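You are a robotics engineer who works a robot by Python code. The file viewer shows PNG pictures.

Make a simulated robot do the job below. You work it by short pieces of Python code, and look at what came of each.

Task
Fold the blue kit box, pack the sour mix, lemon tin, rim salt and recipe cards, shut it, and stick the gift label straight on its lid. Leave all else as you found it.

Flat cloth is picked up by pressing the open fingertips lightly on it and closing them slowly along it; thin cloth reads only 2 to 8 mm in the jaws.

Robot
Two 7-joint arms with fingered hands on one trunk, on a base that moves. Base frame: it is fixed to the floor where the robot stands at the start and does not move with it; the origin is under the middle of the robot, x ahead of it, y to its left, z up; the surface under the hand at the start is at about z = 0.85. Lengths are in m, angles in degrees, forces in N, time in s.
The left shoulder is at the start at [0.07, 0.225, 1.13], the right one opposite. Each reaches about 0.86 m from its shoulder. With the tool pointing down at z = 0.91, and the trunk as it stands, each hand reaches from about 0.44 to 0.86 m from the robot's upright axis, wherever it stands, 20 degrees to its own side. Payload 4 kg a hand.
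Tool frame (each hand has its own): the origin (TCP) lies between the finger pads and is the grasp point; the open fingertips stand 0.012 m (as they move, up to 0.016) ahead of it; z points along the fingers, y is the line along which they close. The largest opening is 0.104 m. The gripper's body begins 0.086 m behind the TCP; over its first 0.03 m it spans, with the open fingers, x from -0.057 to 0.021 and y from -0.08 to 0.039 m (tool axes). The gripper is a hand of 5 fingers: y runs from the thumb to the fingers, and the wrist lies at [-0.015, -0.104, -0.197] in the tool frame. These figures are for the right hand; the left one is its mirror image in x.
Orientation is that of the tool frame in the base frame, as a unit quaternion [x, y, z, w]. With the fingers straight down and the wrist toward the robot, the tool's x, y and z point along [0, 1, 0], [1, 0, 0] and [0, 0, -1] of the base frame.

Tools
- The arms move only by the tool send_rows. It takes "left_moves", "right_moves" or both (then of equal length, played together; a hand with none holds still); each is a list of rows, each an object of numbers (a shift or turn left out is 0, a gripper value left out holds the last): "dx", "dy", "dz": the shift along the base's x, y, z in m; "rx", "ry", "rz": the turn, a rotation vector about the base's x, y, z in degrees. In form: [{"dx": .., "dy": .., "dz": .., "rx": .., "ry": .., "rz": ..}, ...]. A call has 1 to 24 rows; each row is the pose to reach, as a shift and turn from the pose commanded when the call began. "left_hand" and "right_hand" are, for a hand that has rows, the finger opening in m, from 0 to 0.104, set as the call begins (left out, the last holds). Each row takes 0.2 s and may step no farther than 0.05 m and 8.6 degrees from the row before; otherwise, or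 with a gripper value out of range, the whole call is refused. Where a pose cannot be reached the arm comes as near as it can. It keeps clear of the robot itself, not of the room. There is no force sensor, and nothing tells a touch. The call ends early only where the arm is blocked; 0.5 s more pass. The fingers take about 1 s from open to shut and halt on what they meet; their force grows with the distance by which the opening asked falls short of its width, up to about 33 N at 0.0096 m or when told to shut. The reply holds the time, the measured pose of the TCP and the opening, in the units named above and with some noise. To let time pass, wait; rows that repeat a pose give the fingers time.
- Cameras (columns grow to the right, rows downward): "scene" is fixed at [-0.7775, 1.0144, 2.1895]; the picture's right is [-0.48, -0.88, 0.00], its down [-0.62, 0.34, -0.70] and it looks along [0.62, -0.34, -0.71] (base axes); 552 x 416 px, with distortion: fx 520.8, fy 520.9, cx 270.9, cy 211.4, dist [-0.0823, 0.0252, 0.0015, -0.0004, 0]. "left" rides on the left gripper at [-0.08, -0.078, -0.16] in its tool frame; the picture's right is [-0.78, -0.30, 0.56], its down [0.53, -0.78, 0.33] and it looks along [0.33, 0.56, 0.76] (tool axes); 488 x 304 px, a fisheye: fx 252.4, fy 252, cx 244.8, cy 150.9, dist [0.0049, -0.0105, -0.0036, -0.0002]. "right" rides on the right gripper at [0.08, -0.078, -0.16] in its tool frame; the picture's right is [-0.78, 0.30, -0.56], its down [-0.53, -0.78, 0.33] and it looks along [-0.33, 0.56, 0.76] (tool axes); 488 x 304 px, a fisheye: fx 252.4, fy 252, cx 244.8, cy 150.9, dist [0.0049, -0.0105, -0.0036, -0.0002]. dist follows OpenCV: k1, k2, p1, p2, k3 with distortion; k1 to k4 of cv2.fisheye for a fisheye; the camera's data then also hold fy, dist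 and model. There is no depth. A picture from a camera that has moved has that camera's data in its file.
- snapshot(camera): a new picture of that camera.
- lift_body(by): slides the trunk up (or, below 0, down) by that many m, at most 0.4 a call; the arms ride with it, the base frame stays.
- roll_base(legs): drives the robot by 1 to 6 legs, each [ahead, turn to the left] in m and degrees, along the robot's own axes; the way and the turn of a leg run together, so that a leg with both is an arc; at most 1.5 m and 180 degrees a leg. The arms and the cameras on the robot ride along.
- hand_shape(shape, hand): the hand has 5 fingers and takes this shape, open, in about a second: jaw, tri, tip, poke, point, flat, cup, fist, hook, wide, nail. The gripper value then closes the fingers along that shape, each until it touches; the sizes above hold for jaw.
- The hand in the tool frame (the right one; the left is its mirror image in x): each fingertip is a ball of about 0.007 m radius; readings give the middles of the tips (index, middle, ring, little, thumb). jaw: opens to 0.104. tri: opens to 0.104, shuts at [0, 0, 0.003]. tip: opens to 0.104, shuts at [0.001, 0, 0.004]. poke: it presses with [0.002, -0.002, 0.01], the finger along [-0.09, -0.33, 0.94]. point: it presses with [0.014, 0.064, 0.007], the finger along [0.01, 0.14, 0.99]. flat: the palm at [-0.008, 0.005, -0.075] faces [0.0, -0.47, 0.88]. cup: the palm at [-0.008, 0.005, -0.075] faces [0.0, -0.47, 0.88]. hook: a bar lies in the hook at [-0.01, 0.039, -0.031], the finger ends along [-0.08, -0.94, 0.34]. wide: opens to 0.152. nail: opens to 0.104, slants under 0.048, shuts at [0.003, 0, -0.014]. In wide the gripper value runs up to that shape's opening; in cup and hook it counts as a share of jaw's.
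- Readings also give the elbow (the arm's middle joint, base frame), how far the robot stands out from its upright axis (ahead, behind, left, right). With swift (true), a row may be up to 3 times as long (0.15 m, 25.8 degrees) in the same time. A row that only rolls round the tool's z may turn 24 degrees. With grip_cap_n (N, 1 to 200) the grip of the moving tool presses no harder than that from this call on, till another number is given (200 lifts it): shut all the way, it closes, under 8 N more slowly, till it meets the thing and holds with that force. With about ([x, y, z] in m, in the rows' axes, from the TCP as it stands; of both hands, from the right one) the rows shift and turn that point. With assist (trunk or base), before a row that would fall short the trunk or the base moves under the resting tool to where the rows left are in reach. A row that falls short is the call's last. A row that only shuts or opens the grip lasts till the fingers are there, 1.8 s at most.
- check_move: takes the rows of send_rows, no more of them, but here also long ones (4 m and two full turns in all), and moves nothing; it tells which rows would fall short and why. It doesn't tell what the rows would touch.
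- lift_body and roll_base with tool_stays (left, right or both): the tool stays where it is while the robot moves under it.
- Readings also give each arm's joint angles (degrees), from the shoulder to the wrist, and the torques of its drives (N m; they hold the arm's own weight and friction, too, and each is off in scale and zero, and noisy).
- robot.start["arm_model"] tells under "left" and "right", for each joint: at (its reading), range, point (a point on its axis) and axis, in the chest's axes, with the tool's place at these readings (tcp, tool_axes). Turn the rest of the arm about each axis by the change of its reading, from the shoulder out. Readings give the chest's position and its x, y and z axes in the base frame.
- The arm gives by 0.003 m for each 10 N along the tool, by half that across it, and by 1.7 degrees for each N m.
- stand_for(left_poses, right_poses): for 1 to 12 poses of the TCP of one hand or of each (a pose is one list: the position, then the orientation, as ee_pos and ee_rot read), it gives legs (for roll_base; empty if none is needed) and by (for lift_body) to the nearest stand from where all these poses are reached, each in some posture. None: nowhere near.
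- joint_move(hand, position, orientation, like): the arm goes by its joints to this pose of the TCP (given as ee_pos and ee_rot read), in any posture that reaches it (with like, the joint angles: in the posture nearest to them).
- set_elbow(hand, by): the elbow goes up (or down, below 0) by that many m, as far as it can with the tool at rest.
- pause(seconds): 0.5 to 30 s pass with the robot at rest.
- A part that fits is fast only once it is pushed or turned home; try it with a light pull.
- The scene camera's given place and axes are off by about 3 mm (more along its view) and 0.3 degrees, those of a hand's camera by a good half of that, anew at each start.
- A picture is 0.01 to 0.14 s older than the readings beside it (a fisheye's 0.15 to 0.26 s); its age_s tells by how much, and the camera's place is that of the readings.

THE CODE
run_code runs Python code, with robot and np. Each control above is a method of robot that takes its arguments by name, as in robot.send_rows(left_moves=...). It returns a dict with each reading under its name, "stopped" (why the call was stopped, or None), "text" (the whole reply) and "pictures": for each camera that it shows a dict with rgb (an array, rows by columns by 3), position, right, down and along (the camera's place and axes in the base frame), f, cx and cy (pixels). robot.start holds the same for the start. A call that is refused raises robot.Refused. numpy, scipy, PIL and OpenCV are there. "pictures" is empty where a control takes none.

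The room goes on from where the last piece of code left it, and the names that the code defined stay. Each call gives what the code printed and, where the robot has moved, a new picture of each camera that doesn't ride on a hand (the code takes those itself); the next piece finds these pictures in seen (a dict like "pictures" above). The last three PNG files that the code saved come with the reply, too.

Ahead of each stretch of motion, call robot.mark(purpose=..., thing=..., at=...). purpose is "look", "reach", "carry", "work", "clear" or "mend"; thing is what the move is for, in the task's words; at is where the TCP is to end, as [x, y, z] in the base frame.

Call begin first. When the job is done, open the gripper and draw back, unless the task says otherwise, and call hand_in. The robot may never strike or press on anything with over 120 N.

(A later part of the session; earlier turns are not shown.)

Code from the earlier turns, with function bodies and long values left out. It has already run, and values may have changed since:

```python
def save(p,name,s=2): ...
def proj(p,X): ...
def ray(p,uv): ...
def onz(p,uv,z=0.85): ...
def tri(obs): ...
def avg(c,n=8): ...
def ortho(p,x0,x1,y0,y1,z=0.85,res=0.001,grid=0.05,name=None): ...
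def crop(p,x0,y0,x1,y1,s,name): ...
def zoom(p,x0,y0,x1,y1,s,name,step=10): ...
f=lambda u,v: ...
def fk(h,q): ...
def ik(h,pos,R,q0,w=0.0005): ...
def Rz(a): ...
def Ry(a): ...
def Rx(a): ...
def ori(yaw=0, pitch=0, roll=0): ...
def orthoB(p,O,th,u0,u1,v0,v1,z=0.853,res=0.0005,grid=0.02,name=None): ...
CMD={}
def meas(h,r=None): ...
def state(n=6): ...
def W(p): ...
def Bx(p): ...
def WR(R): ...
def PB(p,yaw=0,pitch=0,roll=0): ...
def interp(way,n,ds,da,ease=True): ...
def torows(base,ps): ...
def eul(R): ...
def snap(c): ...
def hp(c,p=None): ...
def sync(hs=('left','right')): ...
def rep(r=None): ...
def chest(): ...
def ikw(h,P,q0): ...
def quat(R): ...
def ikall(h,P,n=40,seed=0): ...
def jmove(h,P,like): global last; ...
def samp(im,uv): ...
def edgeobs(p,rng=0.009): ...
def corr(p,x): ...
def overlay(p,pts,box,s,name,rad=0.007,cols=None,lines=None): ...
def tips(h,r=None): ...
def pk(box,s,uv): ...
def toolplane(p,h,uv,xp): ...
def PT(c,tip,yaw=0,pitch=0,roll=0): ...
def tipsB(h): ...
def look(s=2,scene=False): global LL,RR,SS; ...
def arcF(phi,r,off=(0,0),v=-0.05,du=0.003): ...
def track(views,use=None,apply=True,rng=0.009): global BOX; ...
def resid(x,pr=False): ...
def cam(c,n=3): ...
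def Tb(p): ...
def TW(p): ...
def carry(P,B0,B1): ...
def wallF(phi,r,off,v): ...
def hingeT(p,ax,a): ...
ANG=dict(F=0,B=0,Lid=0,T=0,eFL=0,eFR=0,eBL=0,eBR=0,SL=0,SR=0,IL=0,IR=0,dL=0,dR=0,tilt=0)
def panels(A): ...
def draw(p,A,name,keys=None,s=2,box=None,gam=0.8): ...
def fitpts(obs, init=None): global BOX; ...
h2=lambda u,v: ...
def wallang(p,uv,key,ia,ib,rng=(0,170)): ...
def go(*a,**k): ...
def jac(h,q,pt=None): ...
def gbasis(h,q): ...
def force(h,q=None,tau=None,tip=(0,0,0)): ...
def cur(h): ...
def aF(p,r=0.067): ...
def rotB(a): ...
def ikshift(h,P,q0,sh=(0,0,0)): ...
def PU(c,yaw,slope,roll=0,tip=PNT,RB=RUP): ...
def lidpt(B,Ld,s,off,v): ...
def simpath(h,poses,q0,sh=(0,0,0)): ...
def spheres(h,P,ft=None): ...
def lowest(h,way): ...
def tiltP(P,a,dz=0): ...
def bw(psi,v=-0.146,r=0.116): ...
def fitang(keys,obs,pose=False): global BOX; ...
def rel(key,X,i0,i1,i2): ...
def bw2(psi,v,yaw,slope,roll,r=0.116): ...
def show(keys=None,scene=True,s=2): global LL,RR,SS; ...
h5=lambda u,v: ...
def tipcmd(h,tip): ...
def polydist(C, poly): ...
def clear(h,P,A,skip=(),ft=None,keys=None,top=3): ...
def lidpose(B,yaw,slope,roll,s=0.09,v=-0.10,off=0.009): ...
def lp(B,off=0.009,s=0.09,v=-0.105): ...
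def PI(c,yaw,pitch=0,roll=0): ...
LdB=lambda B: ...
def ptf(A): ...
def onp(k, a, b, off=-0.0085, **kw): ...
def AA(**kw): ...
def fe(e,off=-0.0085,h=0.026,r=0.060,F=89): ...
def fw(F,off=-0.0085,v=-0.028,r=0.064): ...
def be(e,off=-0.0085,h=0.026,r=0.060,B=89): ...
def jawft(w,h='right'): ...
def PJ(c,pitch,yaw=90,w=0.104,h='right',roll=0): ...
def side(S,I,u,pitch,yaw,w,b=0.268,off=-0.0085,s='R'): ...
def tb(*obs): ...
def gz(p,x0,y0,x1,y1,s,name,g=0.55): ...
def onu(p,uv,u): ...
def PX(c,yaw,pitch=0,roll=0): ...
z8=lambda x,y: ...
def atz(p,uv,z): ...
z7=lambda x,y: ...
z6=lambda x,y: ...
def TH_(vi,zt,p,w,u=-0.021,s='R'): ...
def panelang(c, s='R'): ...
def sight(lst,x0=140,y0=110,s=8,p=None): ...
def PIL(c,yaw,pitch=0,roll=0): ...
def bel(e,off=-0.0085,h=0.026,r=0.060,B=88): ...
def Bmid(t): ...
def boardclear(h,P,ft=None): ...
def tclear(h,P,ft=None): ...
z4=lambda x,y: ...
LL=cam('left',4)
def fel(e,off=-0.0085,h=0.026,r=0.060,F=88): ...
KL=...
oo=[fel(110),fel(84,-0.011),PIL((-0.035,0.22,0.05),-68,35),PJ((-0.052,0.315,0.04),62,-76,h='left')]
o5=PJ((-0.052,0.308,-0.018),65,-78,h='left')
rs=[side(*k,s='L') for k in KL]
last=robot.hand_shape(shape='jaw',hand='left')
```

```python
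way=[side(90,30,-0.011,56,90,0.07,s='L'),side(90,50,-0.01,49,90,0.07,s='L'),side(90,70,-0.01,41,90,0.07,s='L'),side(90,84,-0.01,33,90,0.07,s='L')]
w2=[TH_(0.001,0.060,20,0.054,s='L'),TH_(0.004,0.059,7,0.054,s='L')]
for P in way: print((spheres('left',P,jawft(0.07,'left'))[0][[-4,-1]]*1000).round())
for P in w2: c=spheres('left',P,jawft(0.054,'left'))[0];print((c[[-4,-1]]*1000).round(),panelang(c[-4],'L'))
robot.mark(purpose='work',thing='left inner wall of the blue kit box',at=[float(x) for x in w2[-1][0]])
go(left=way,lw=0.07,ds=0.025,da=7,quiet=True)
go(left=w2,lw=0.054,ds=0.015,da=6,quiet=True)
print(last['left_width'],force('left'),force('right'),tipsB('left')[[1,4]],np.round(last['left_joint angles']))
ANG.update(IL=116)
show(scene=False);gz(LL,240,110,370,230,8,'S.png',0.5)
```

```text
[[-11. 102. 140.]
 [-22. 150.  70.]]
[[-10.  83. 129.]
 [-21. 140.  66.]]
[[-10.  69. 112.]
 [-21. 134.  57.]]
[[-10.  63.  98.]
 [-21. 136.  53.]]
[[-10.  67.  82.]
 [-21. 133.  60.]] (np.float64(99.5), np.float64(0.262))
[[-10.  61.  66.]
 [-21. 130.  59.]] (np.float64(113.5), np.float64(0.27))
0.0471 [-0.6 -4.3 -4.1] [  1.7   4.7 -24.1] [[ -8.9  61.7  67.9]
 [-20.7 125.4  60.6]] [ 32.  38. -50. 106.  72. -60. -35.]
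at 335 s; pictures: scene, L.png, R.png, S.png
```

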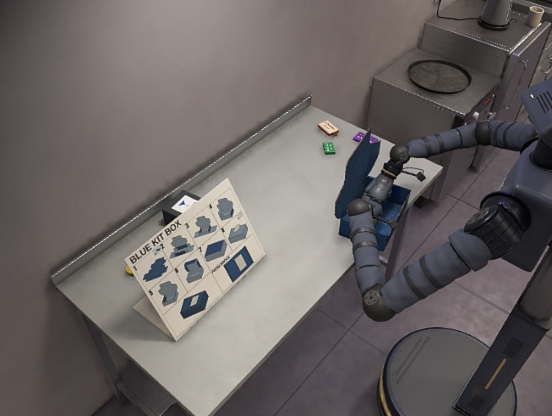

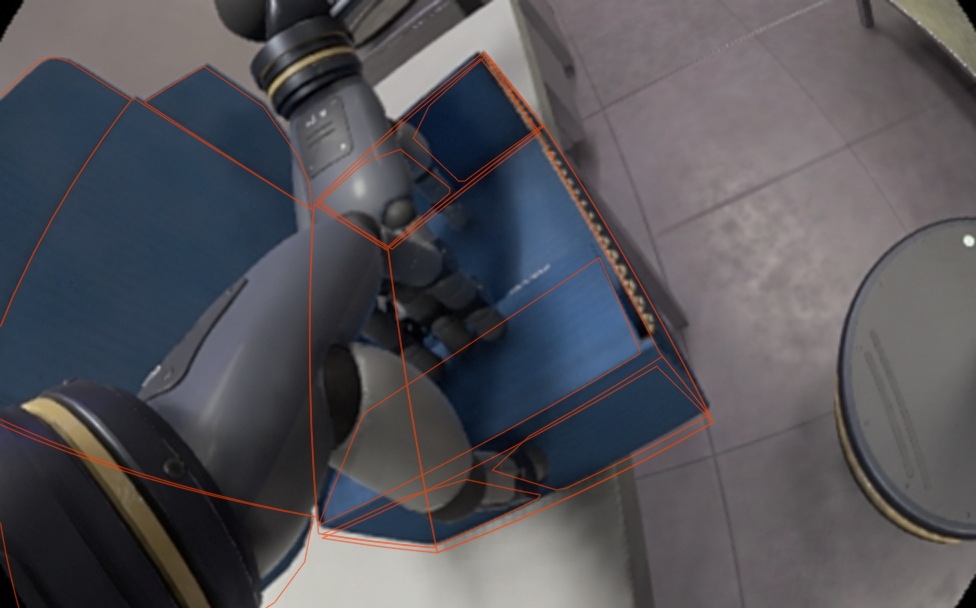

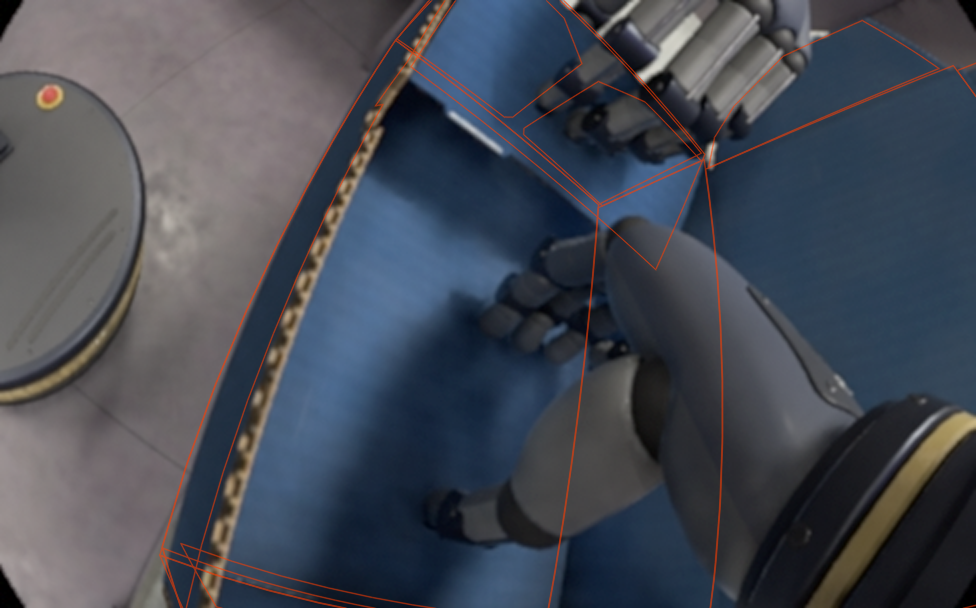

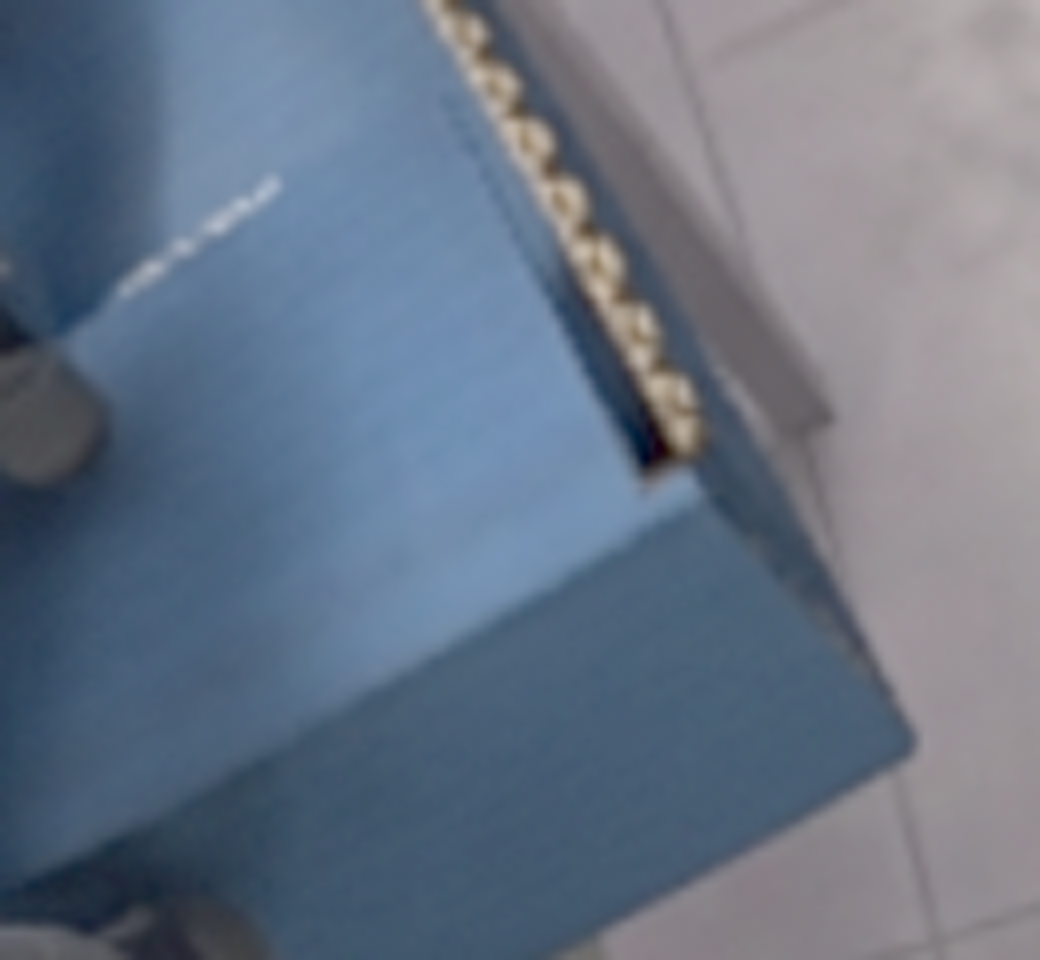

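```python
SEQ=[(0.043,(0.0075,0.053,1)),(0.034,(0.008,0.047,-3)),(0.025,(0.008,0.040,-5))]
ok=True
for w,(vi,zt,p) in SEQ:
    go(left=TH_(vi,zt,p,w,s='L'),lw=w,ds=0.012,ease=False,quiet=True)
    F=force('left');t=tipsB('left');print(w,last['left_width'],F,t[[1,4]],panelang(t[1]/1000+[0,0.006,0],'L'))
    if abs(F[2])>16 or (t[4,1]-t[1,1])/1000>w+0.015+0.007: ok=False;break
ANG.update(IL=158)
show(scene=False);gz(LL,240,90,370,210,8,'S.png',0.5)
```

```text
0.043 0.0436 [-0.  -3.3 -4.8] [[ -7.8  68.4  57.3]
 [-20.2 126.2  56.1]] (np.float64(127.5), np.float64(0.26))
0.034 0.0364 [-0.8 -6.7 -7.3] [[ -9.   81.2  48.4]
 [-20.5 126.8  51.7]] (np.float64(145.5), np.float64(0.254))
0.025 0.027 [  0.7 -10.2 -10.6] [[ -9.4  91.5  43. ]
 [-20.7 125.7  46.8]] (np.float64(161.0), np.float64(0.251))
at 337 s; pictures: scene, L.png, R.png, S.png
```

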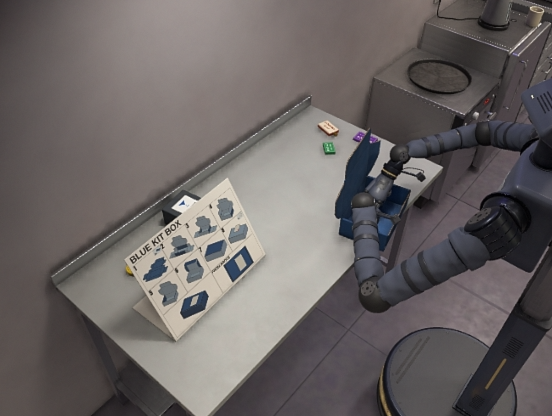

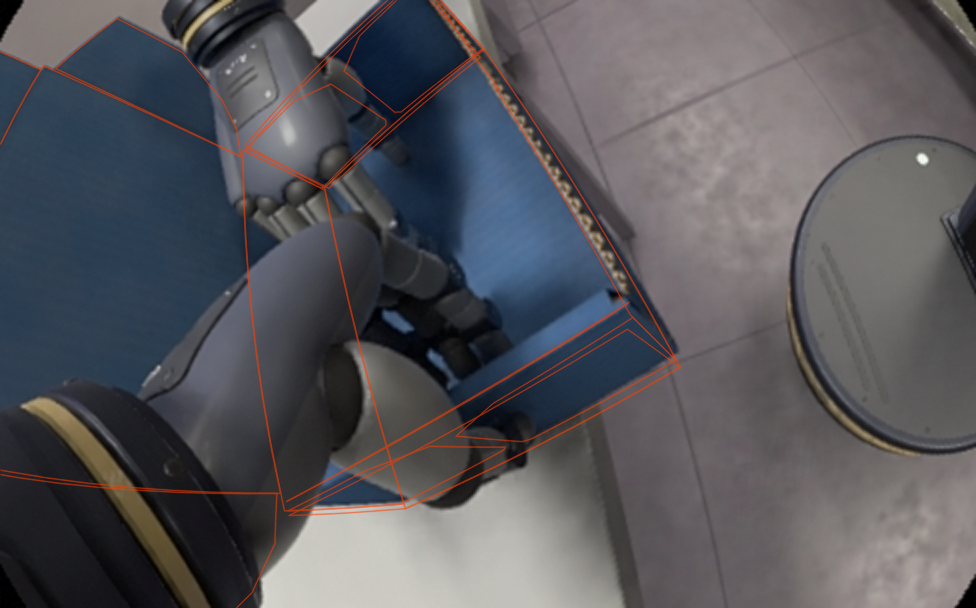

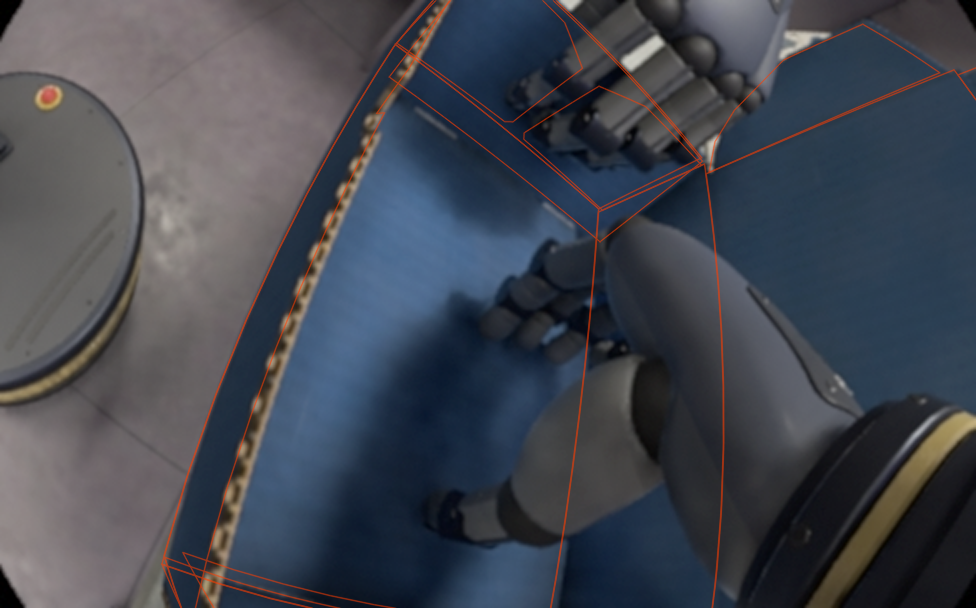

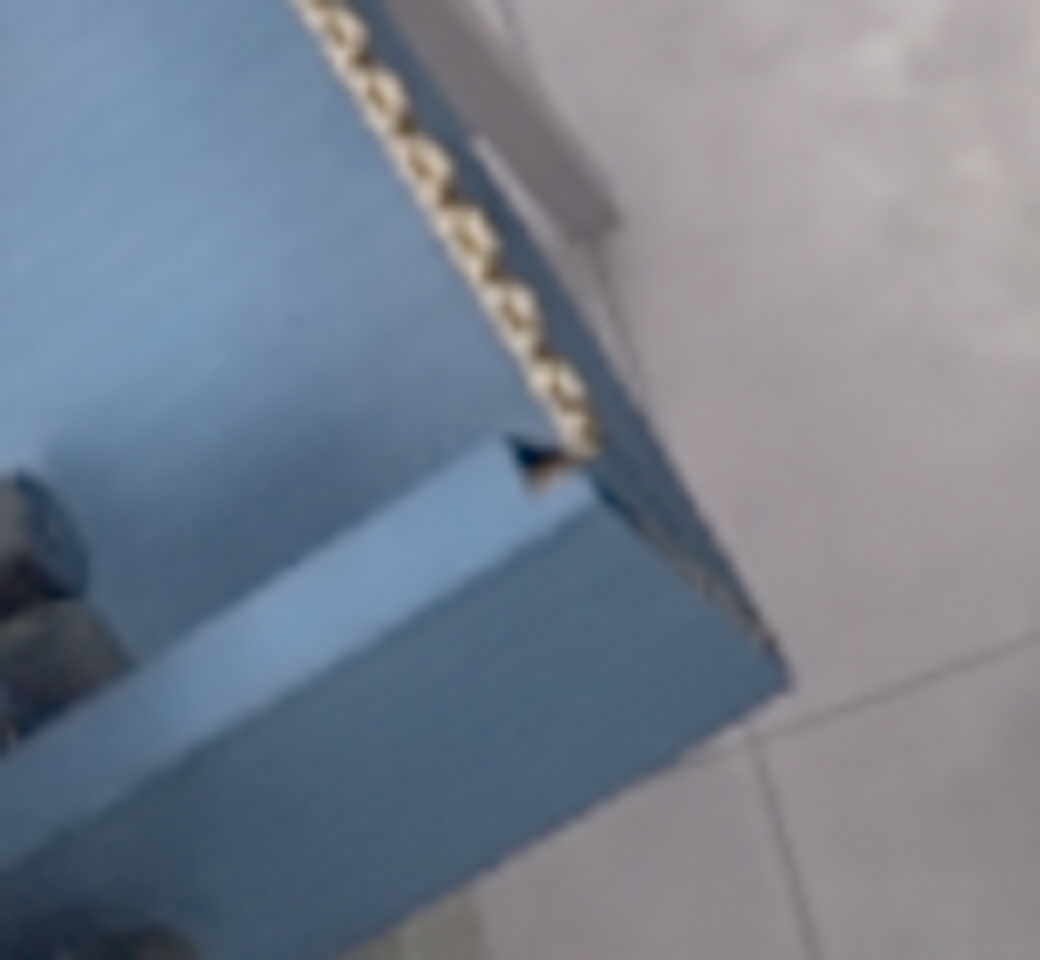

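```python
go(left=TH_(0.008,0.039,-4,0.016,s='L'),lw=0.016,ds=0.012,ease=False,quiet=True)
print(last['left_width'],force('left'),tipsB('left')[[1,4]])
go(left=PB((-0.021,0.1160,0.038),-90,0,0),lw=0.0,ds=0.012,ease=False,hold=2,quiet=True)
print(last['left_width'],force('left'),force('right'),tipsB('left')[[0,1,4]])
ANG.update(IL=180)
RR=cam('right',6);gz(RR,185,0,325,120,7,'R.png',0.55)
LL=cam('left',4);gz(LL,240,90,370,210,8,'L.png',0.5)
```

```text
0.0213 [  0.9  -5.7 -12.1] [[ -7.5  92.7  44.6]
 [-18.3 125.3  45.8]]
0.02 [  2.2  -1.9 -16.2] [  0.1   3.5 -21.1] [[-23.6  96.9  44.4]
 [ -8.7  94.9  43.6]
 [-20.1 124.3  45.6]]
at 339 s; pictures: scene, R.png, L.png
```

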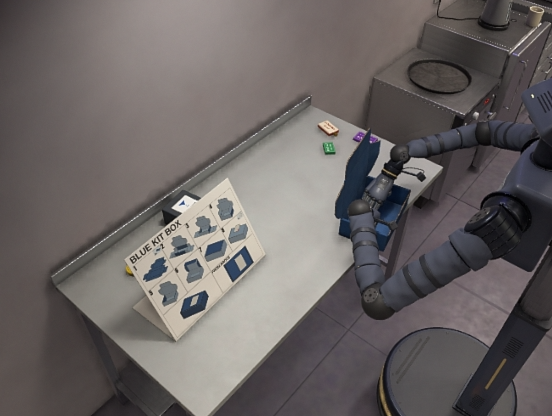

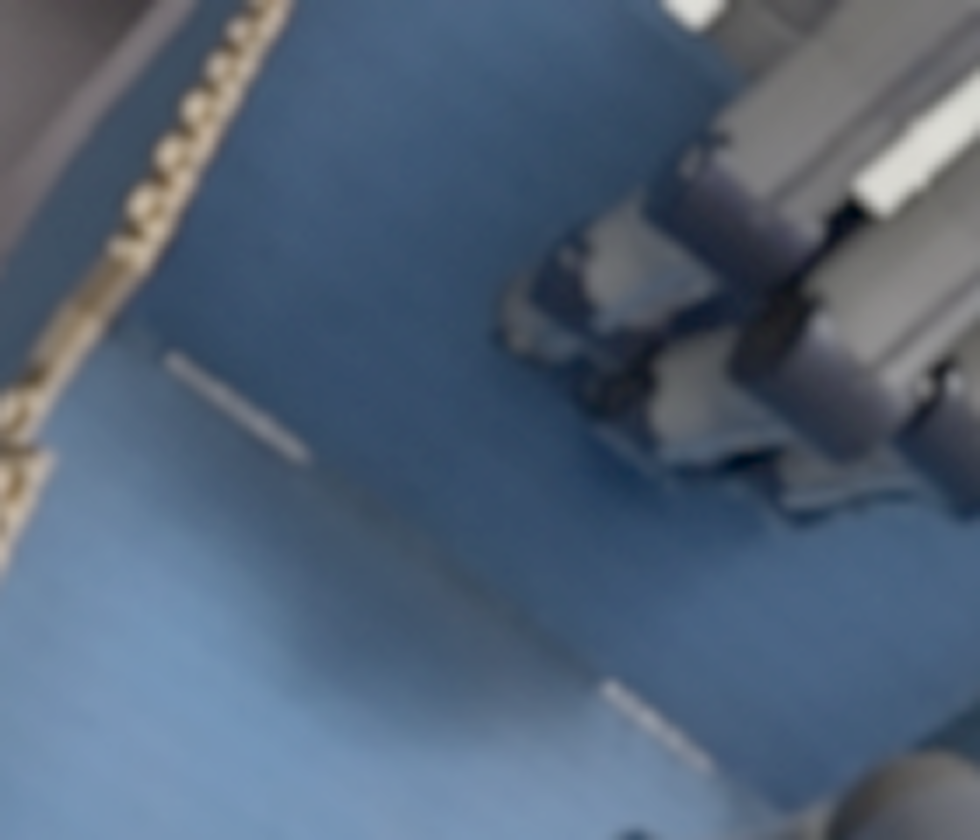

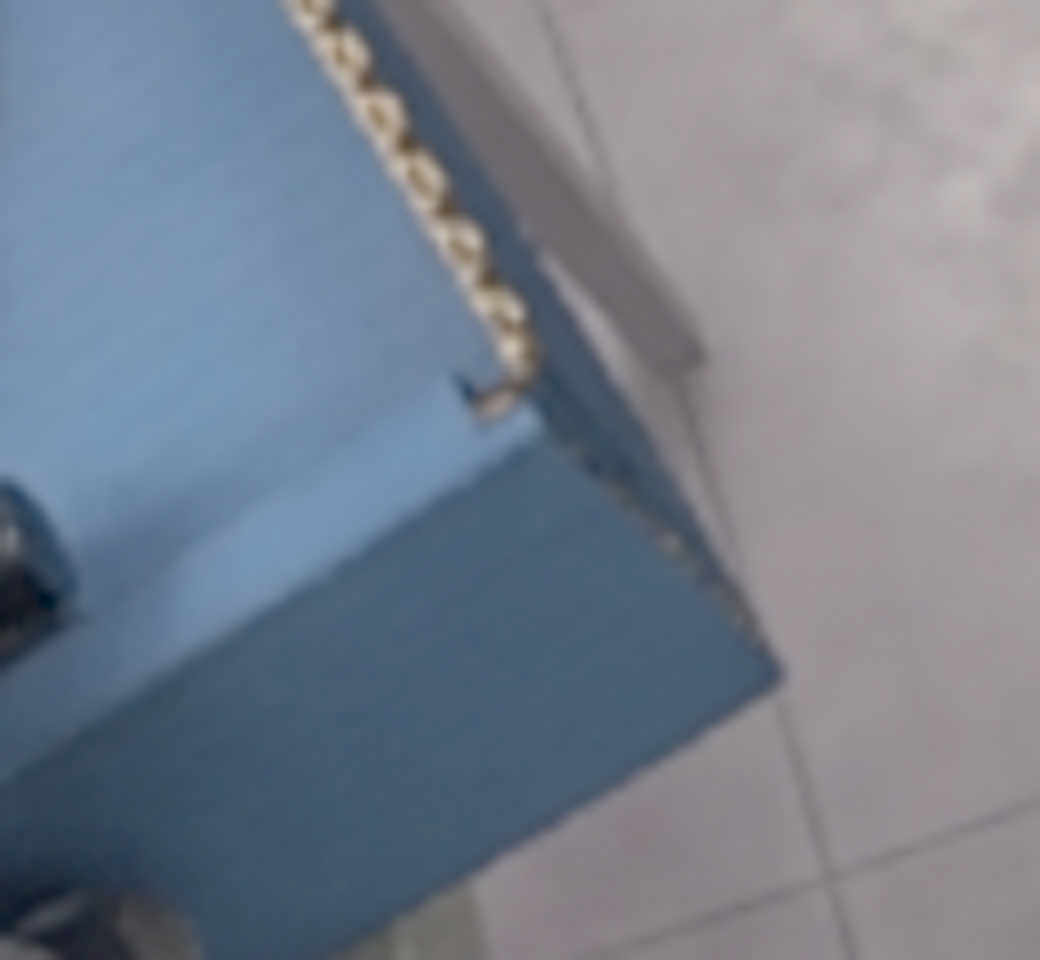

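```python
go(left=PB((-0.021,0.1150,0.0475),-90,0,0),lw=0.0,ds=0.006,ease=False,hold=2,quiet=True)
print(last['left_width'],force('left'),force('right'),tipsB('left')[[0,1,4]])
RR=cam('right',6);gz(RR,185,0,325,120,7,'R.png',0.55)
LL=cam('left',4);gz(LL,240,90,370,210,8,'L.png',0.5)
```

```text
0.0148 [-5.2 -2.8  1.6] [  2.5   3.2 -22.7] [[-30.5 106.9  45.8]
 [ -9.  106.2  47.6]
 [-21.5 124.6  46.3]]
at 341 s; pictures: scene, R.png, L.png
```

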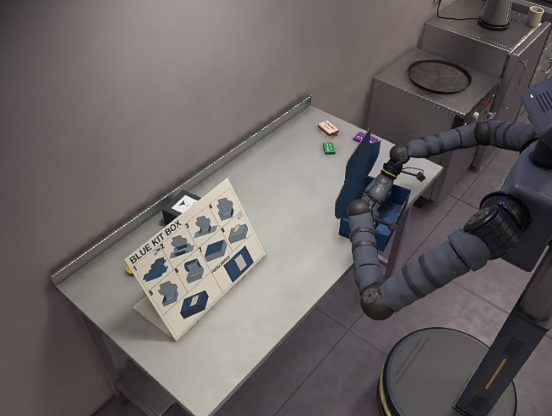

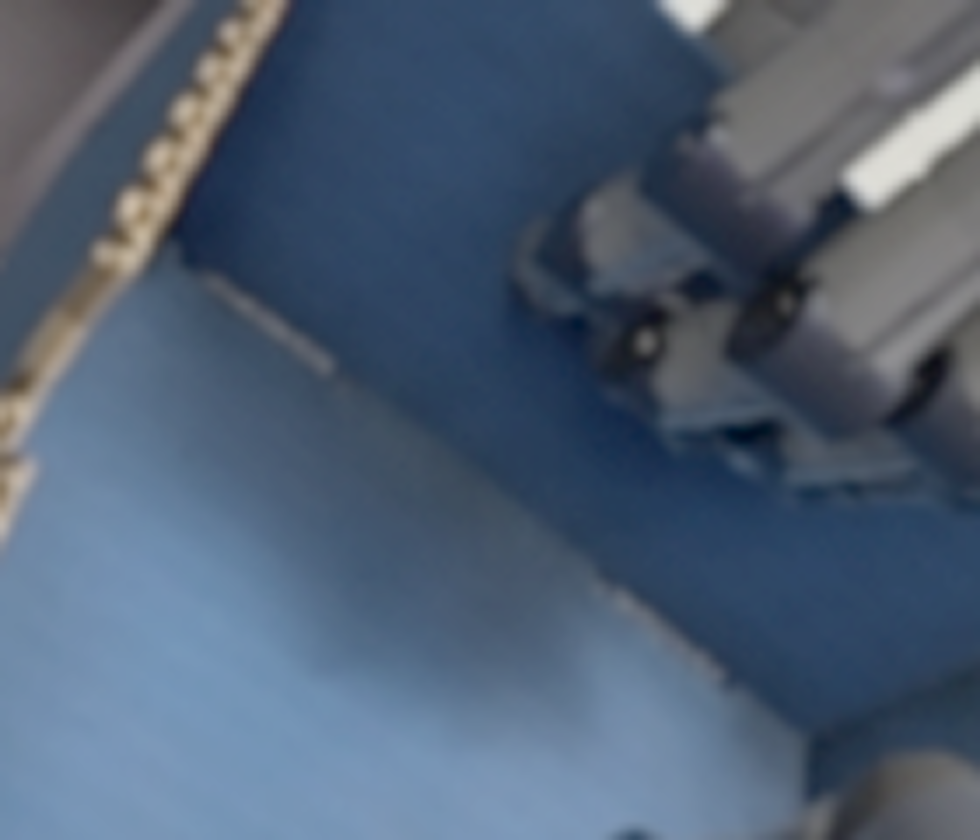

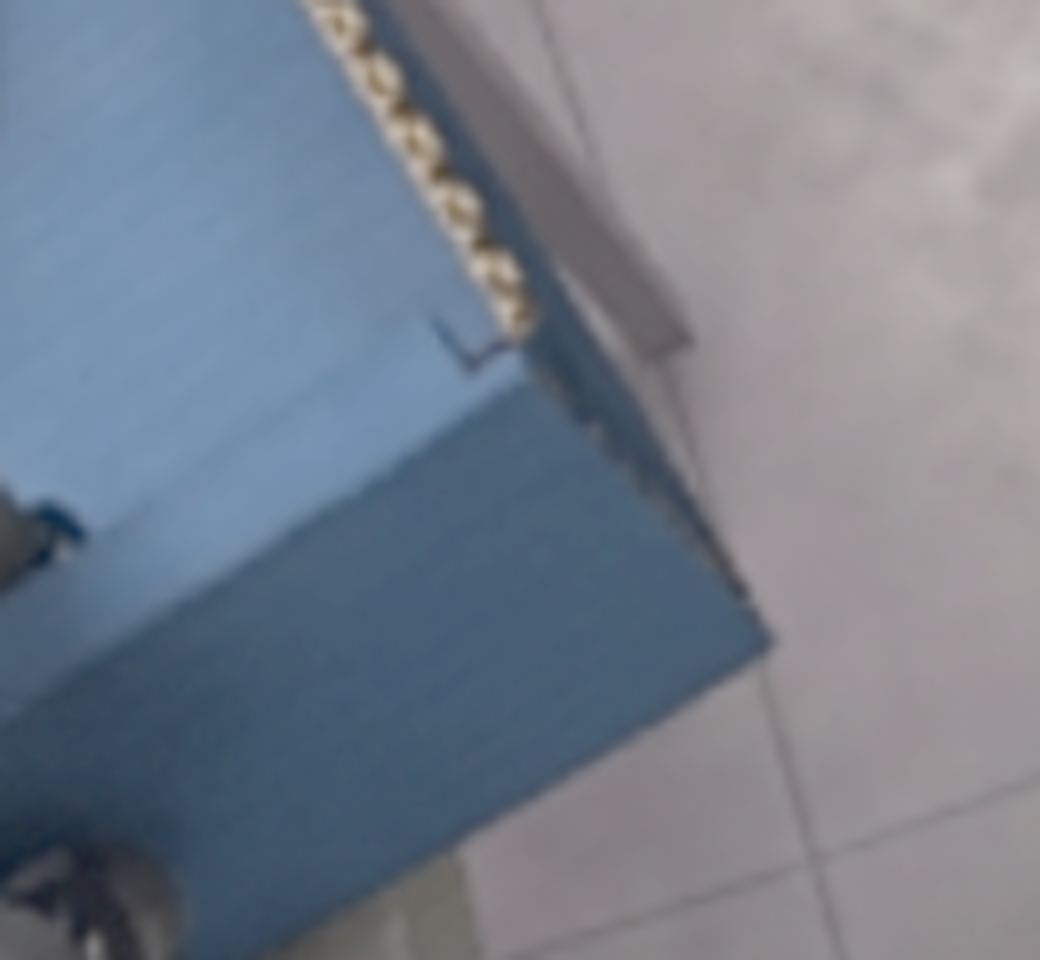

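```python
go(left=PB((-0.0195,0.1155,0.033),-90,0,0),ds=0.007,ease=False,hold=1,quiet=True)
print(last['left_width'],force('left'),force('right'),tipsB('left')[[0,1,4]])
RR=cam('right',6);gz(RR,185,0,325,120,7,'R.png',0.55)
LL=cam('left',4);gz(LL,240,90,370,210,8,'L.png',0.5)
```

```text
0.0131 [  5.9  -9.6 -23.1] [ -1.2   3.4 -18.5] [[-21.6 106.1  44.1]
 [ -9.3 105.5  45.1]
 [-19.9 124.7  46.7]]
at 342 s; pictures: scene, R.png, L.png
```

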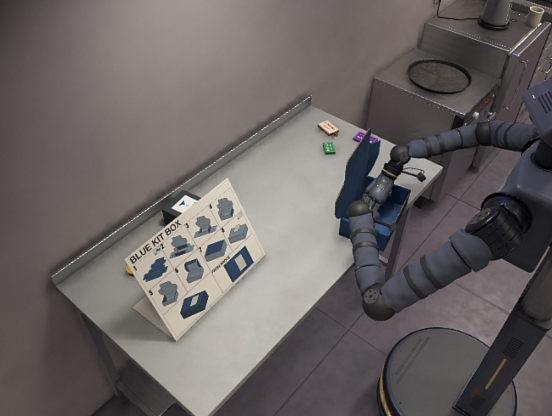

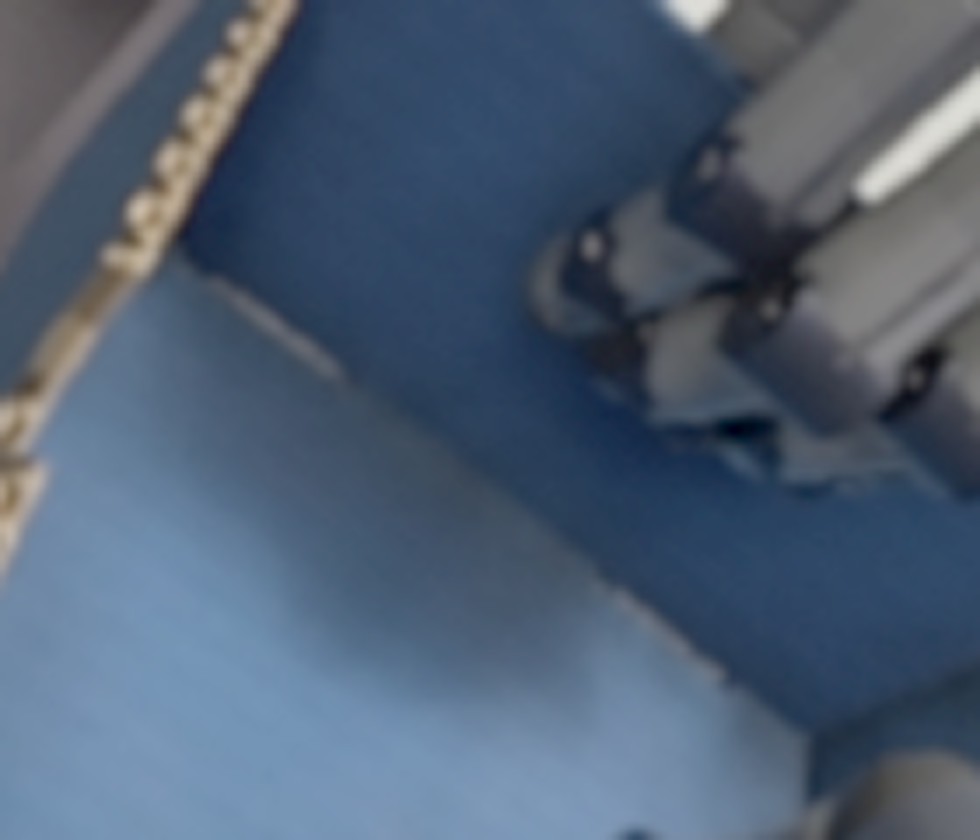

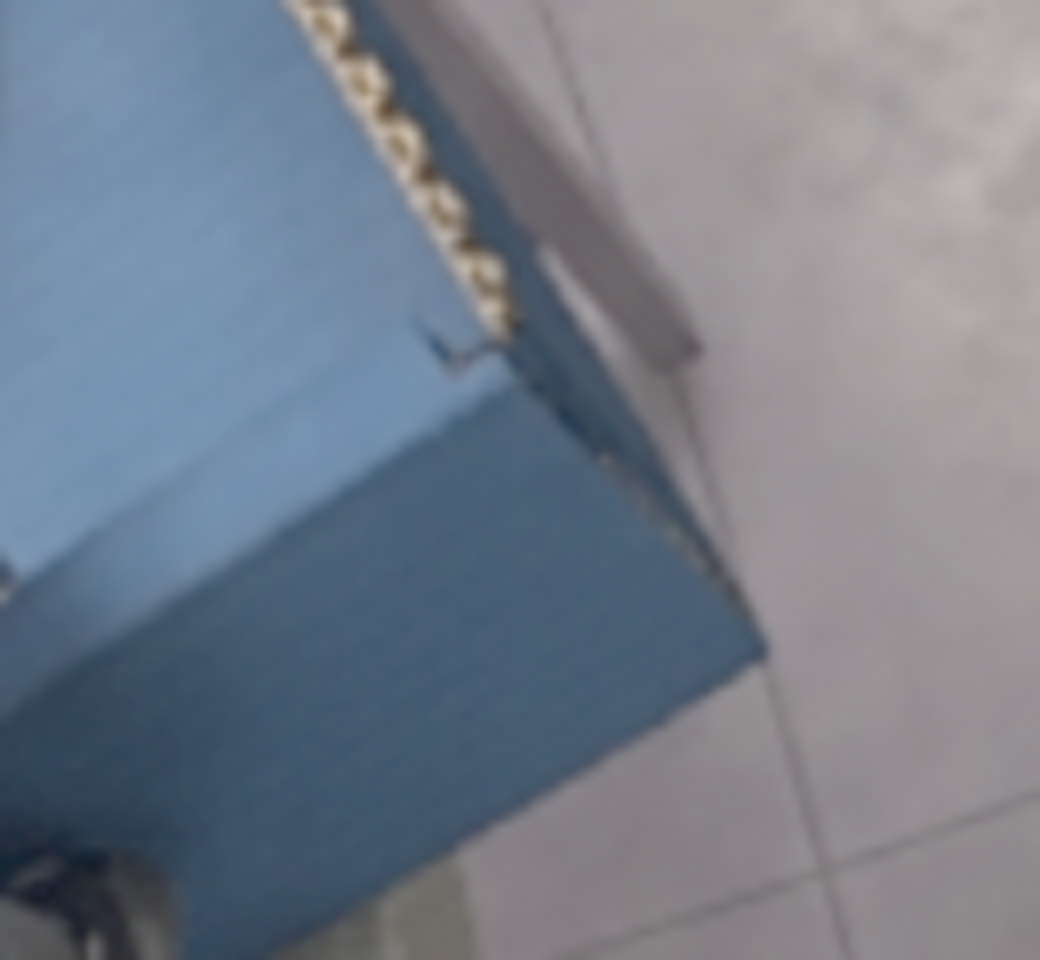

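```python
import inspect
show()
print(force('left'),force('right'),tipsB('left'),tipsB('right'))
```

```text
[  5.9  -9.6 -23.1] [ -1.2   3.4 -18.5] [[-21.6 106.1  44.1]
 [ -9.3 105.5  45.1]
 [  6.3 105.4  47.1]
 [ 21.  104.1  58.2]
 [-19.9 124.7  46.7]] [[  7.5  -1.9  12.3]
 [ 24.5  -1.4  13.1]
 [ 39.8  -2.   19.2]
 [ 53.   -1.9  32.4]
 [  3.1 -81.4  12.5]]
at 342 s; pictures: L.png, R.png, S.png
```

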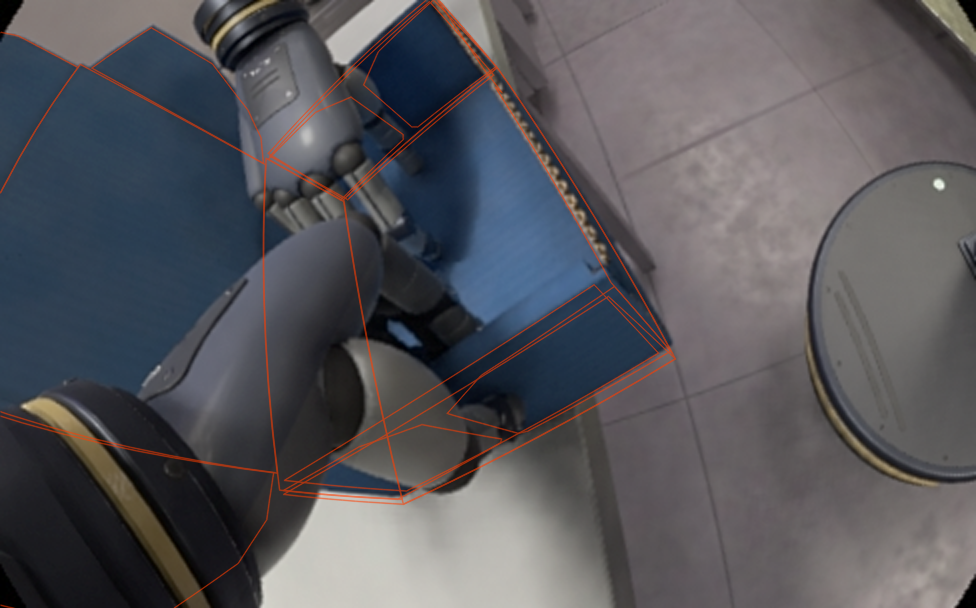

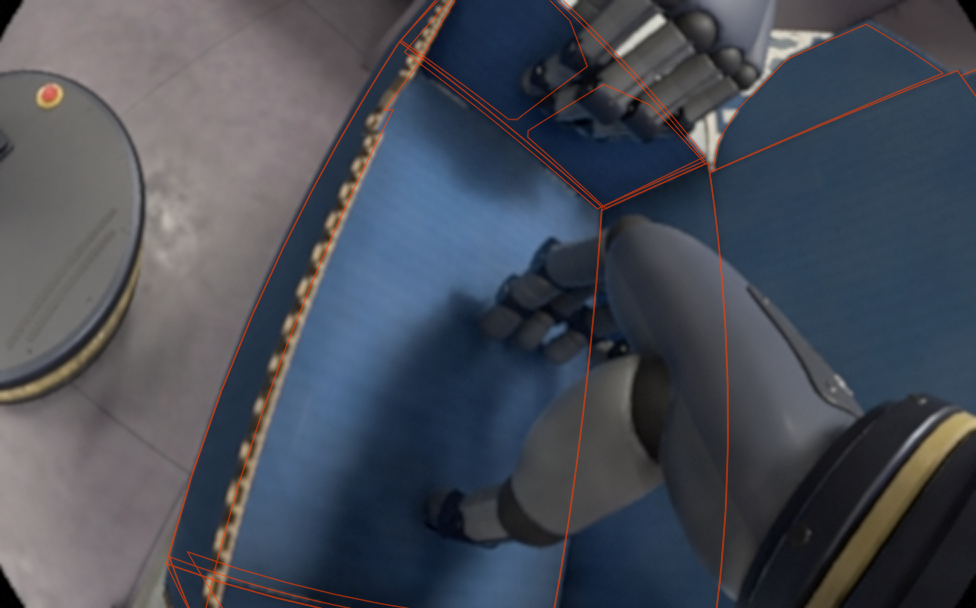

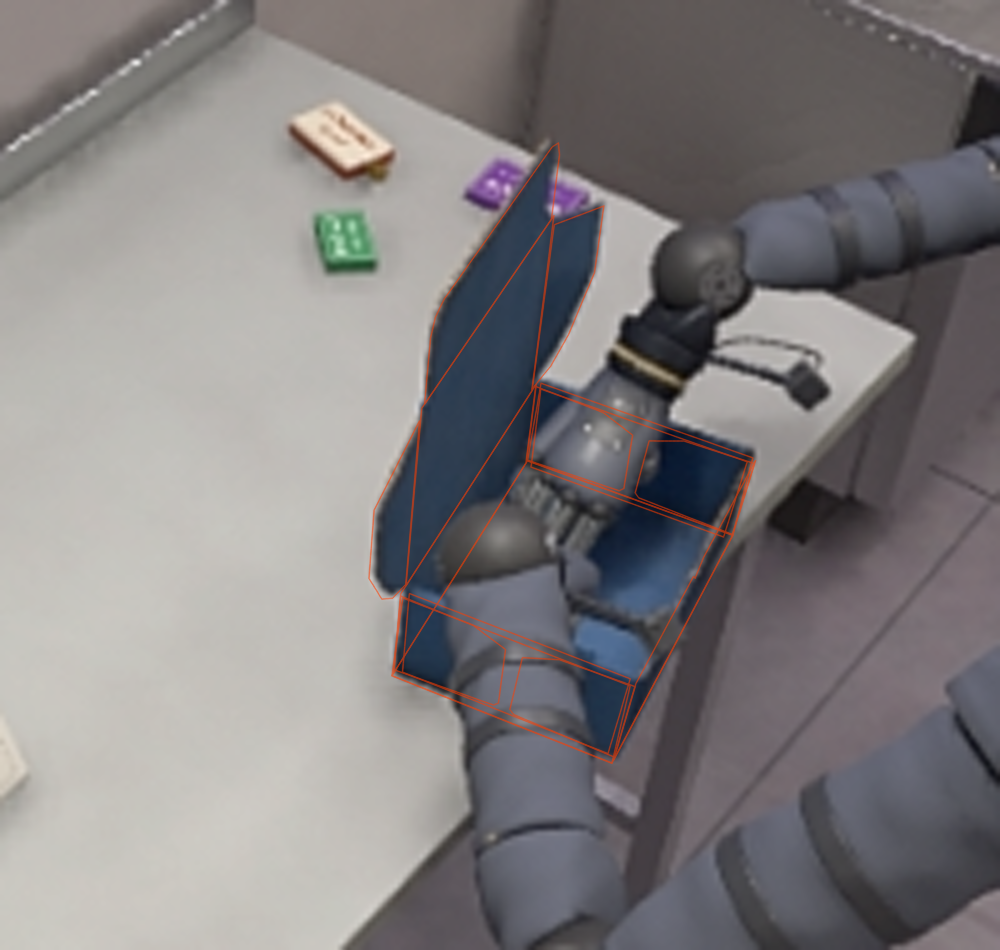

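```python
gz(RR,185,0,365,120,6,'R.png',0.55)
gz(RR,70,240,270,304,6,'R2.png',0.55)
gz(LL,170,0,300,120,7,'L.png',0.55)
```

```text
at 342 s; pictures: R.png, R2.png, L.png
```

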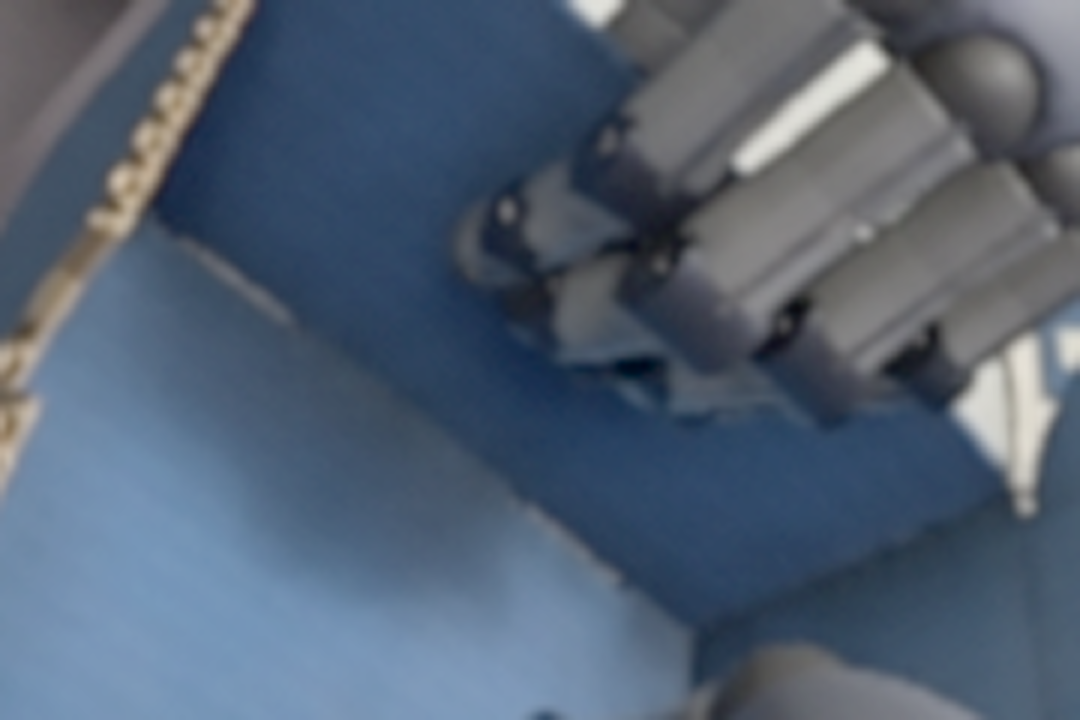

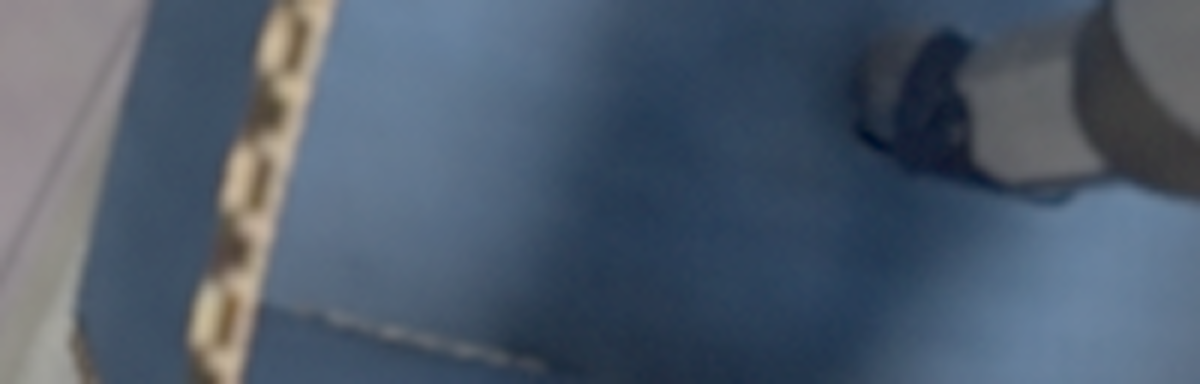

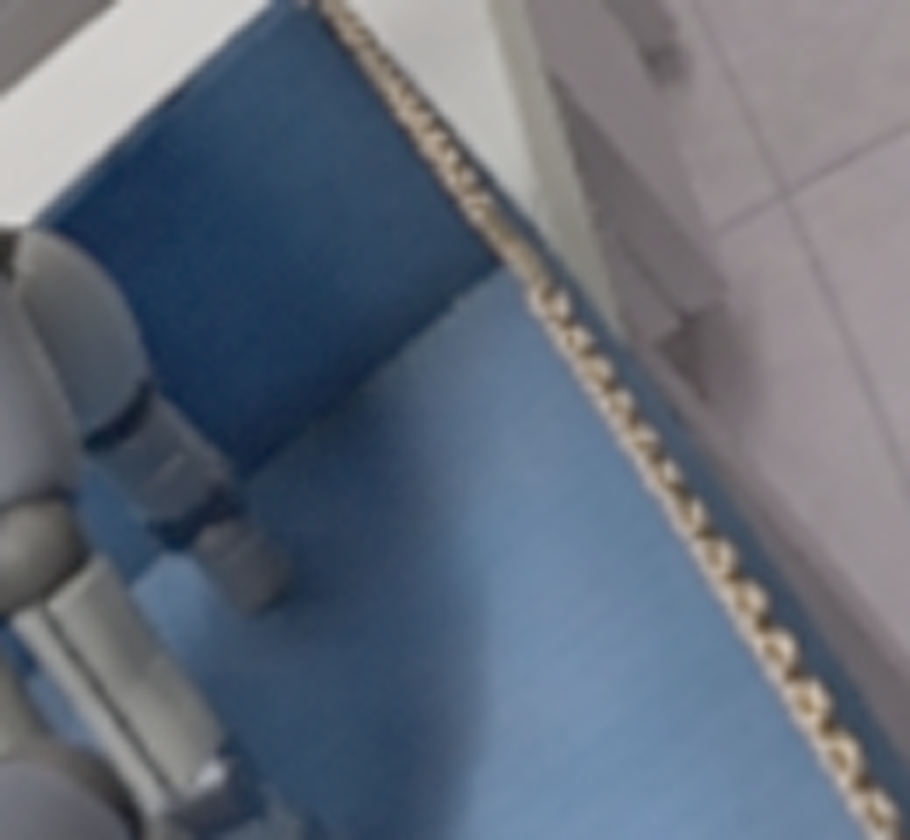

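```python
P=PB((-0.0195,0.1155,0.040),-90,0,0)
robot.mark(purpose='work',thing='blue kit box left side wall',at=list(P[0]))
go(left=P,lw=0.0,grip_cap_n=7,hold=1)
print(force('left'),force('right'),tipsB('left'))
RR=cam('right');LL=cam('left')
gz(RR,185,0,365,120,6,'R.png',0.55)
gz(LL,200,100,360,260,6,'L.png',0.55)
```

```text
left box [-18.6 115.6  45.8] ypr [-89.6   0.1   0.6] err [0.9 0.1 5.8] 0.7deg w 0.0153 jaw q [ 34  38 -52 105  68 -64 -33] elb [-169.  479.  224.]
right box [  8.7 -36.2  15.3] ypr [81.8  0.9 -6.7] err [ 2.7  1.8 13.3] 0.7deg w 0.0637 jaw q [ 52  35 -77  88  86 -49 -55] elb [-248. -329.  275.]
[  1.4  -6.6 -11.1] [  1.2   2.6 -21.6] [[-24.5 104.9  44.1]
 [ -7.2 104.5  44. ]
 [  9.4 105.   47. ]
 [ 23.3 103.6  57.7]
 [-19.6 124.7  44.3]]
at 343 s; pictures: scene, R.png, L.png
```

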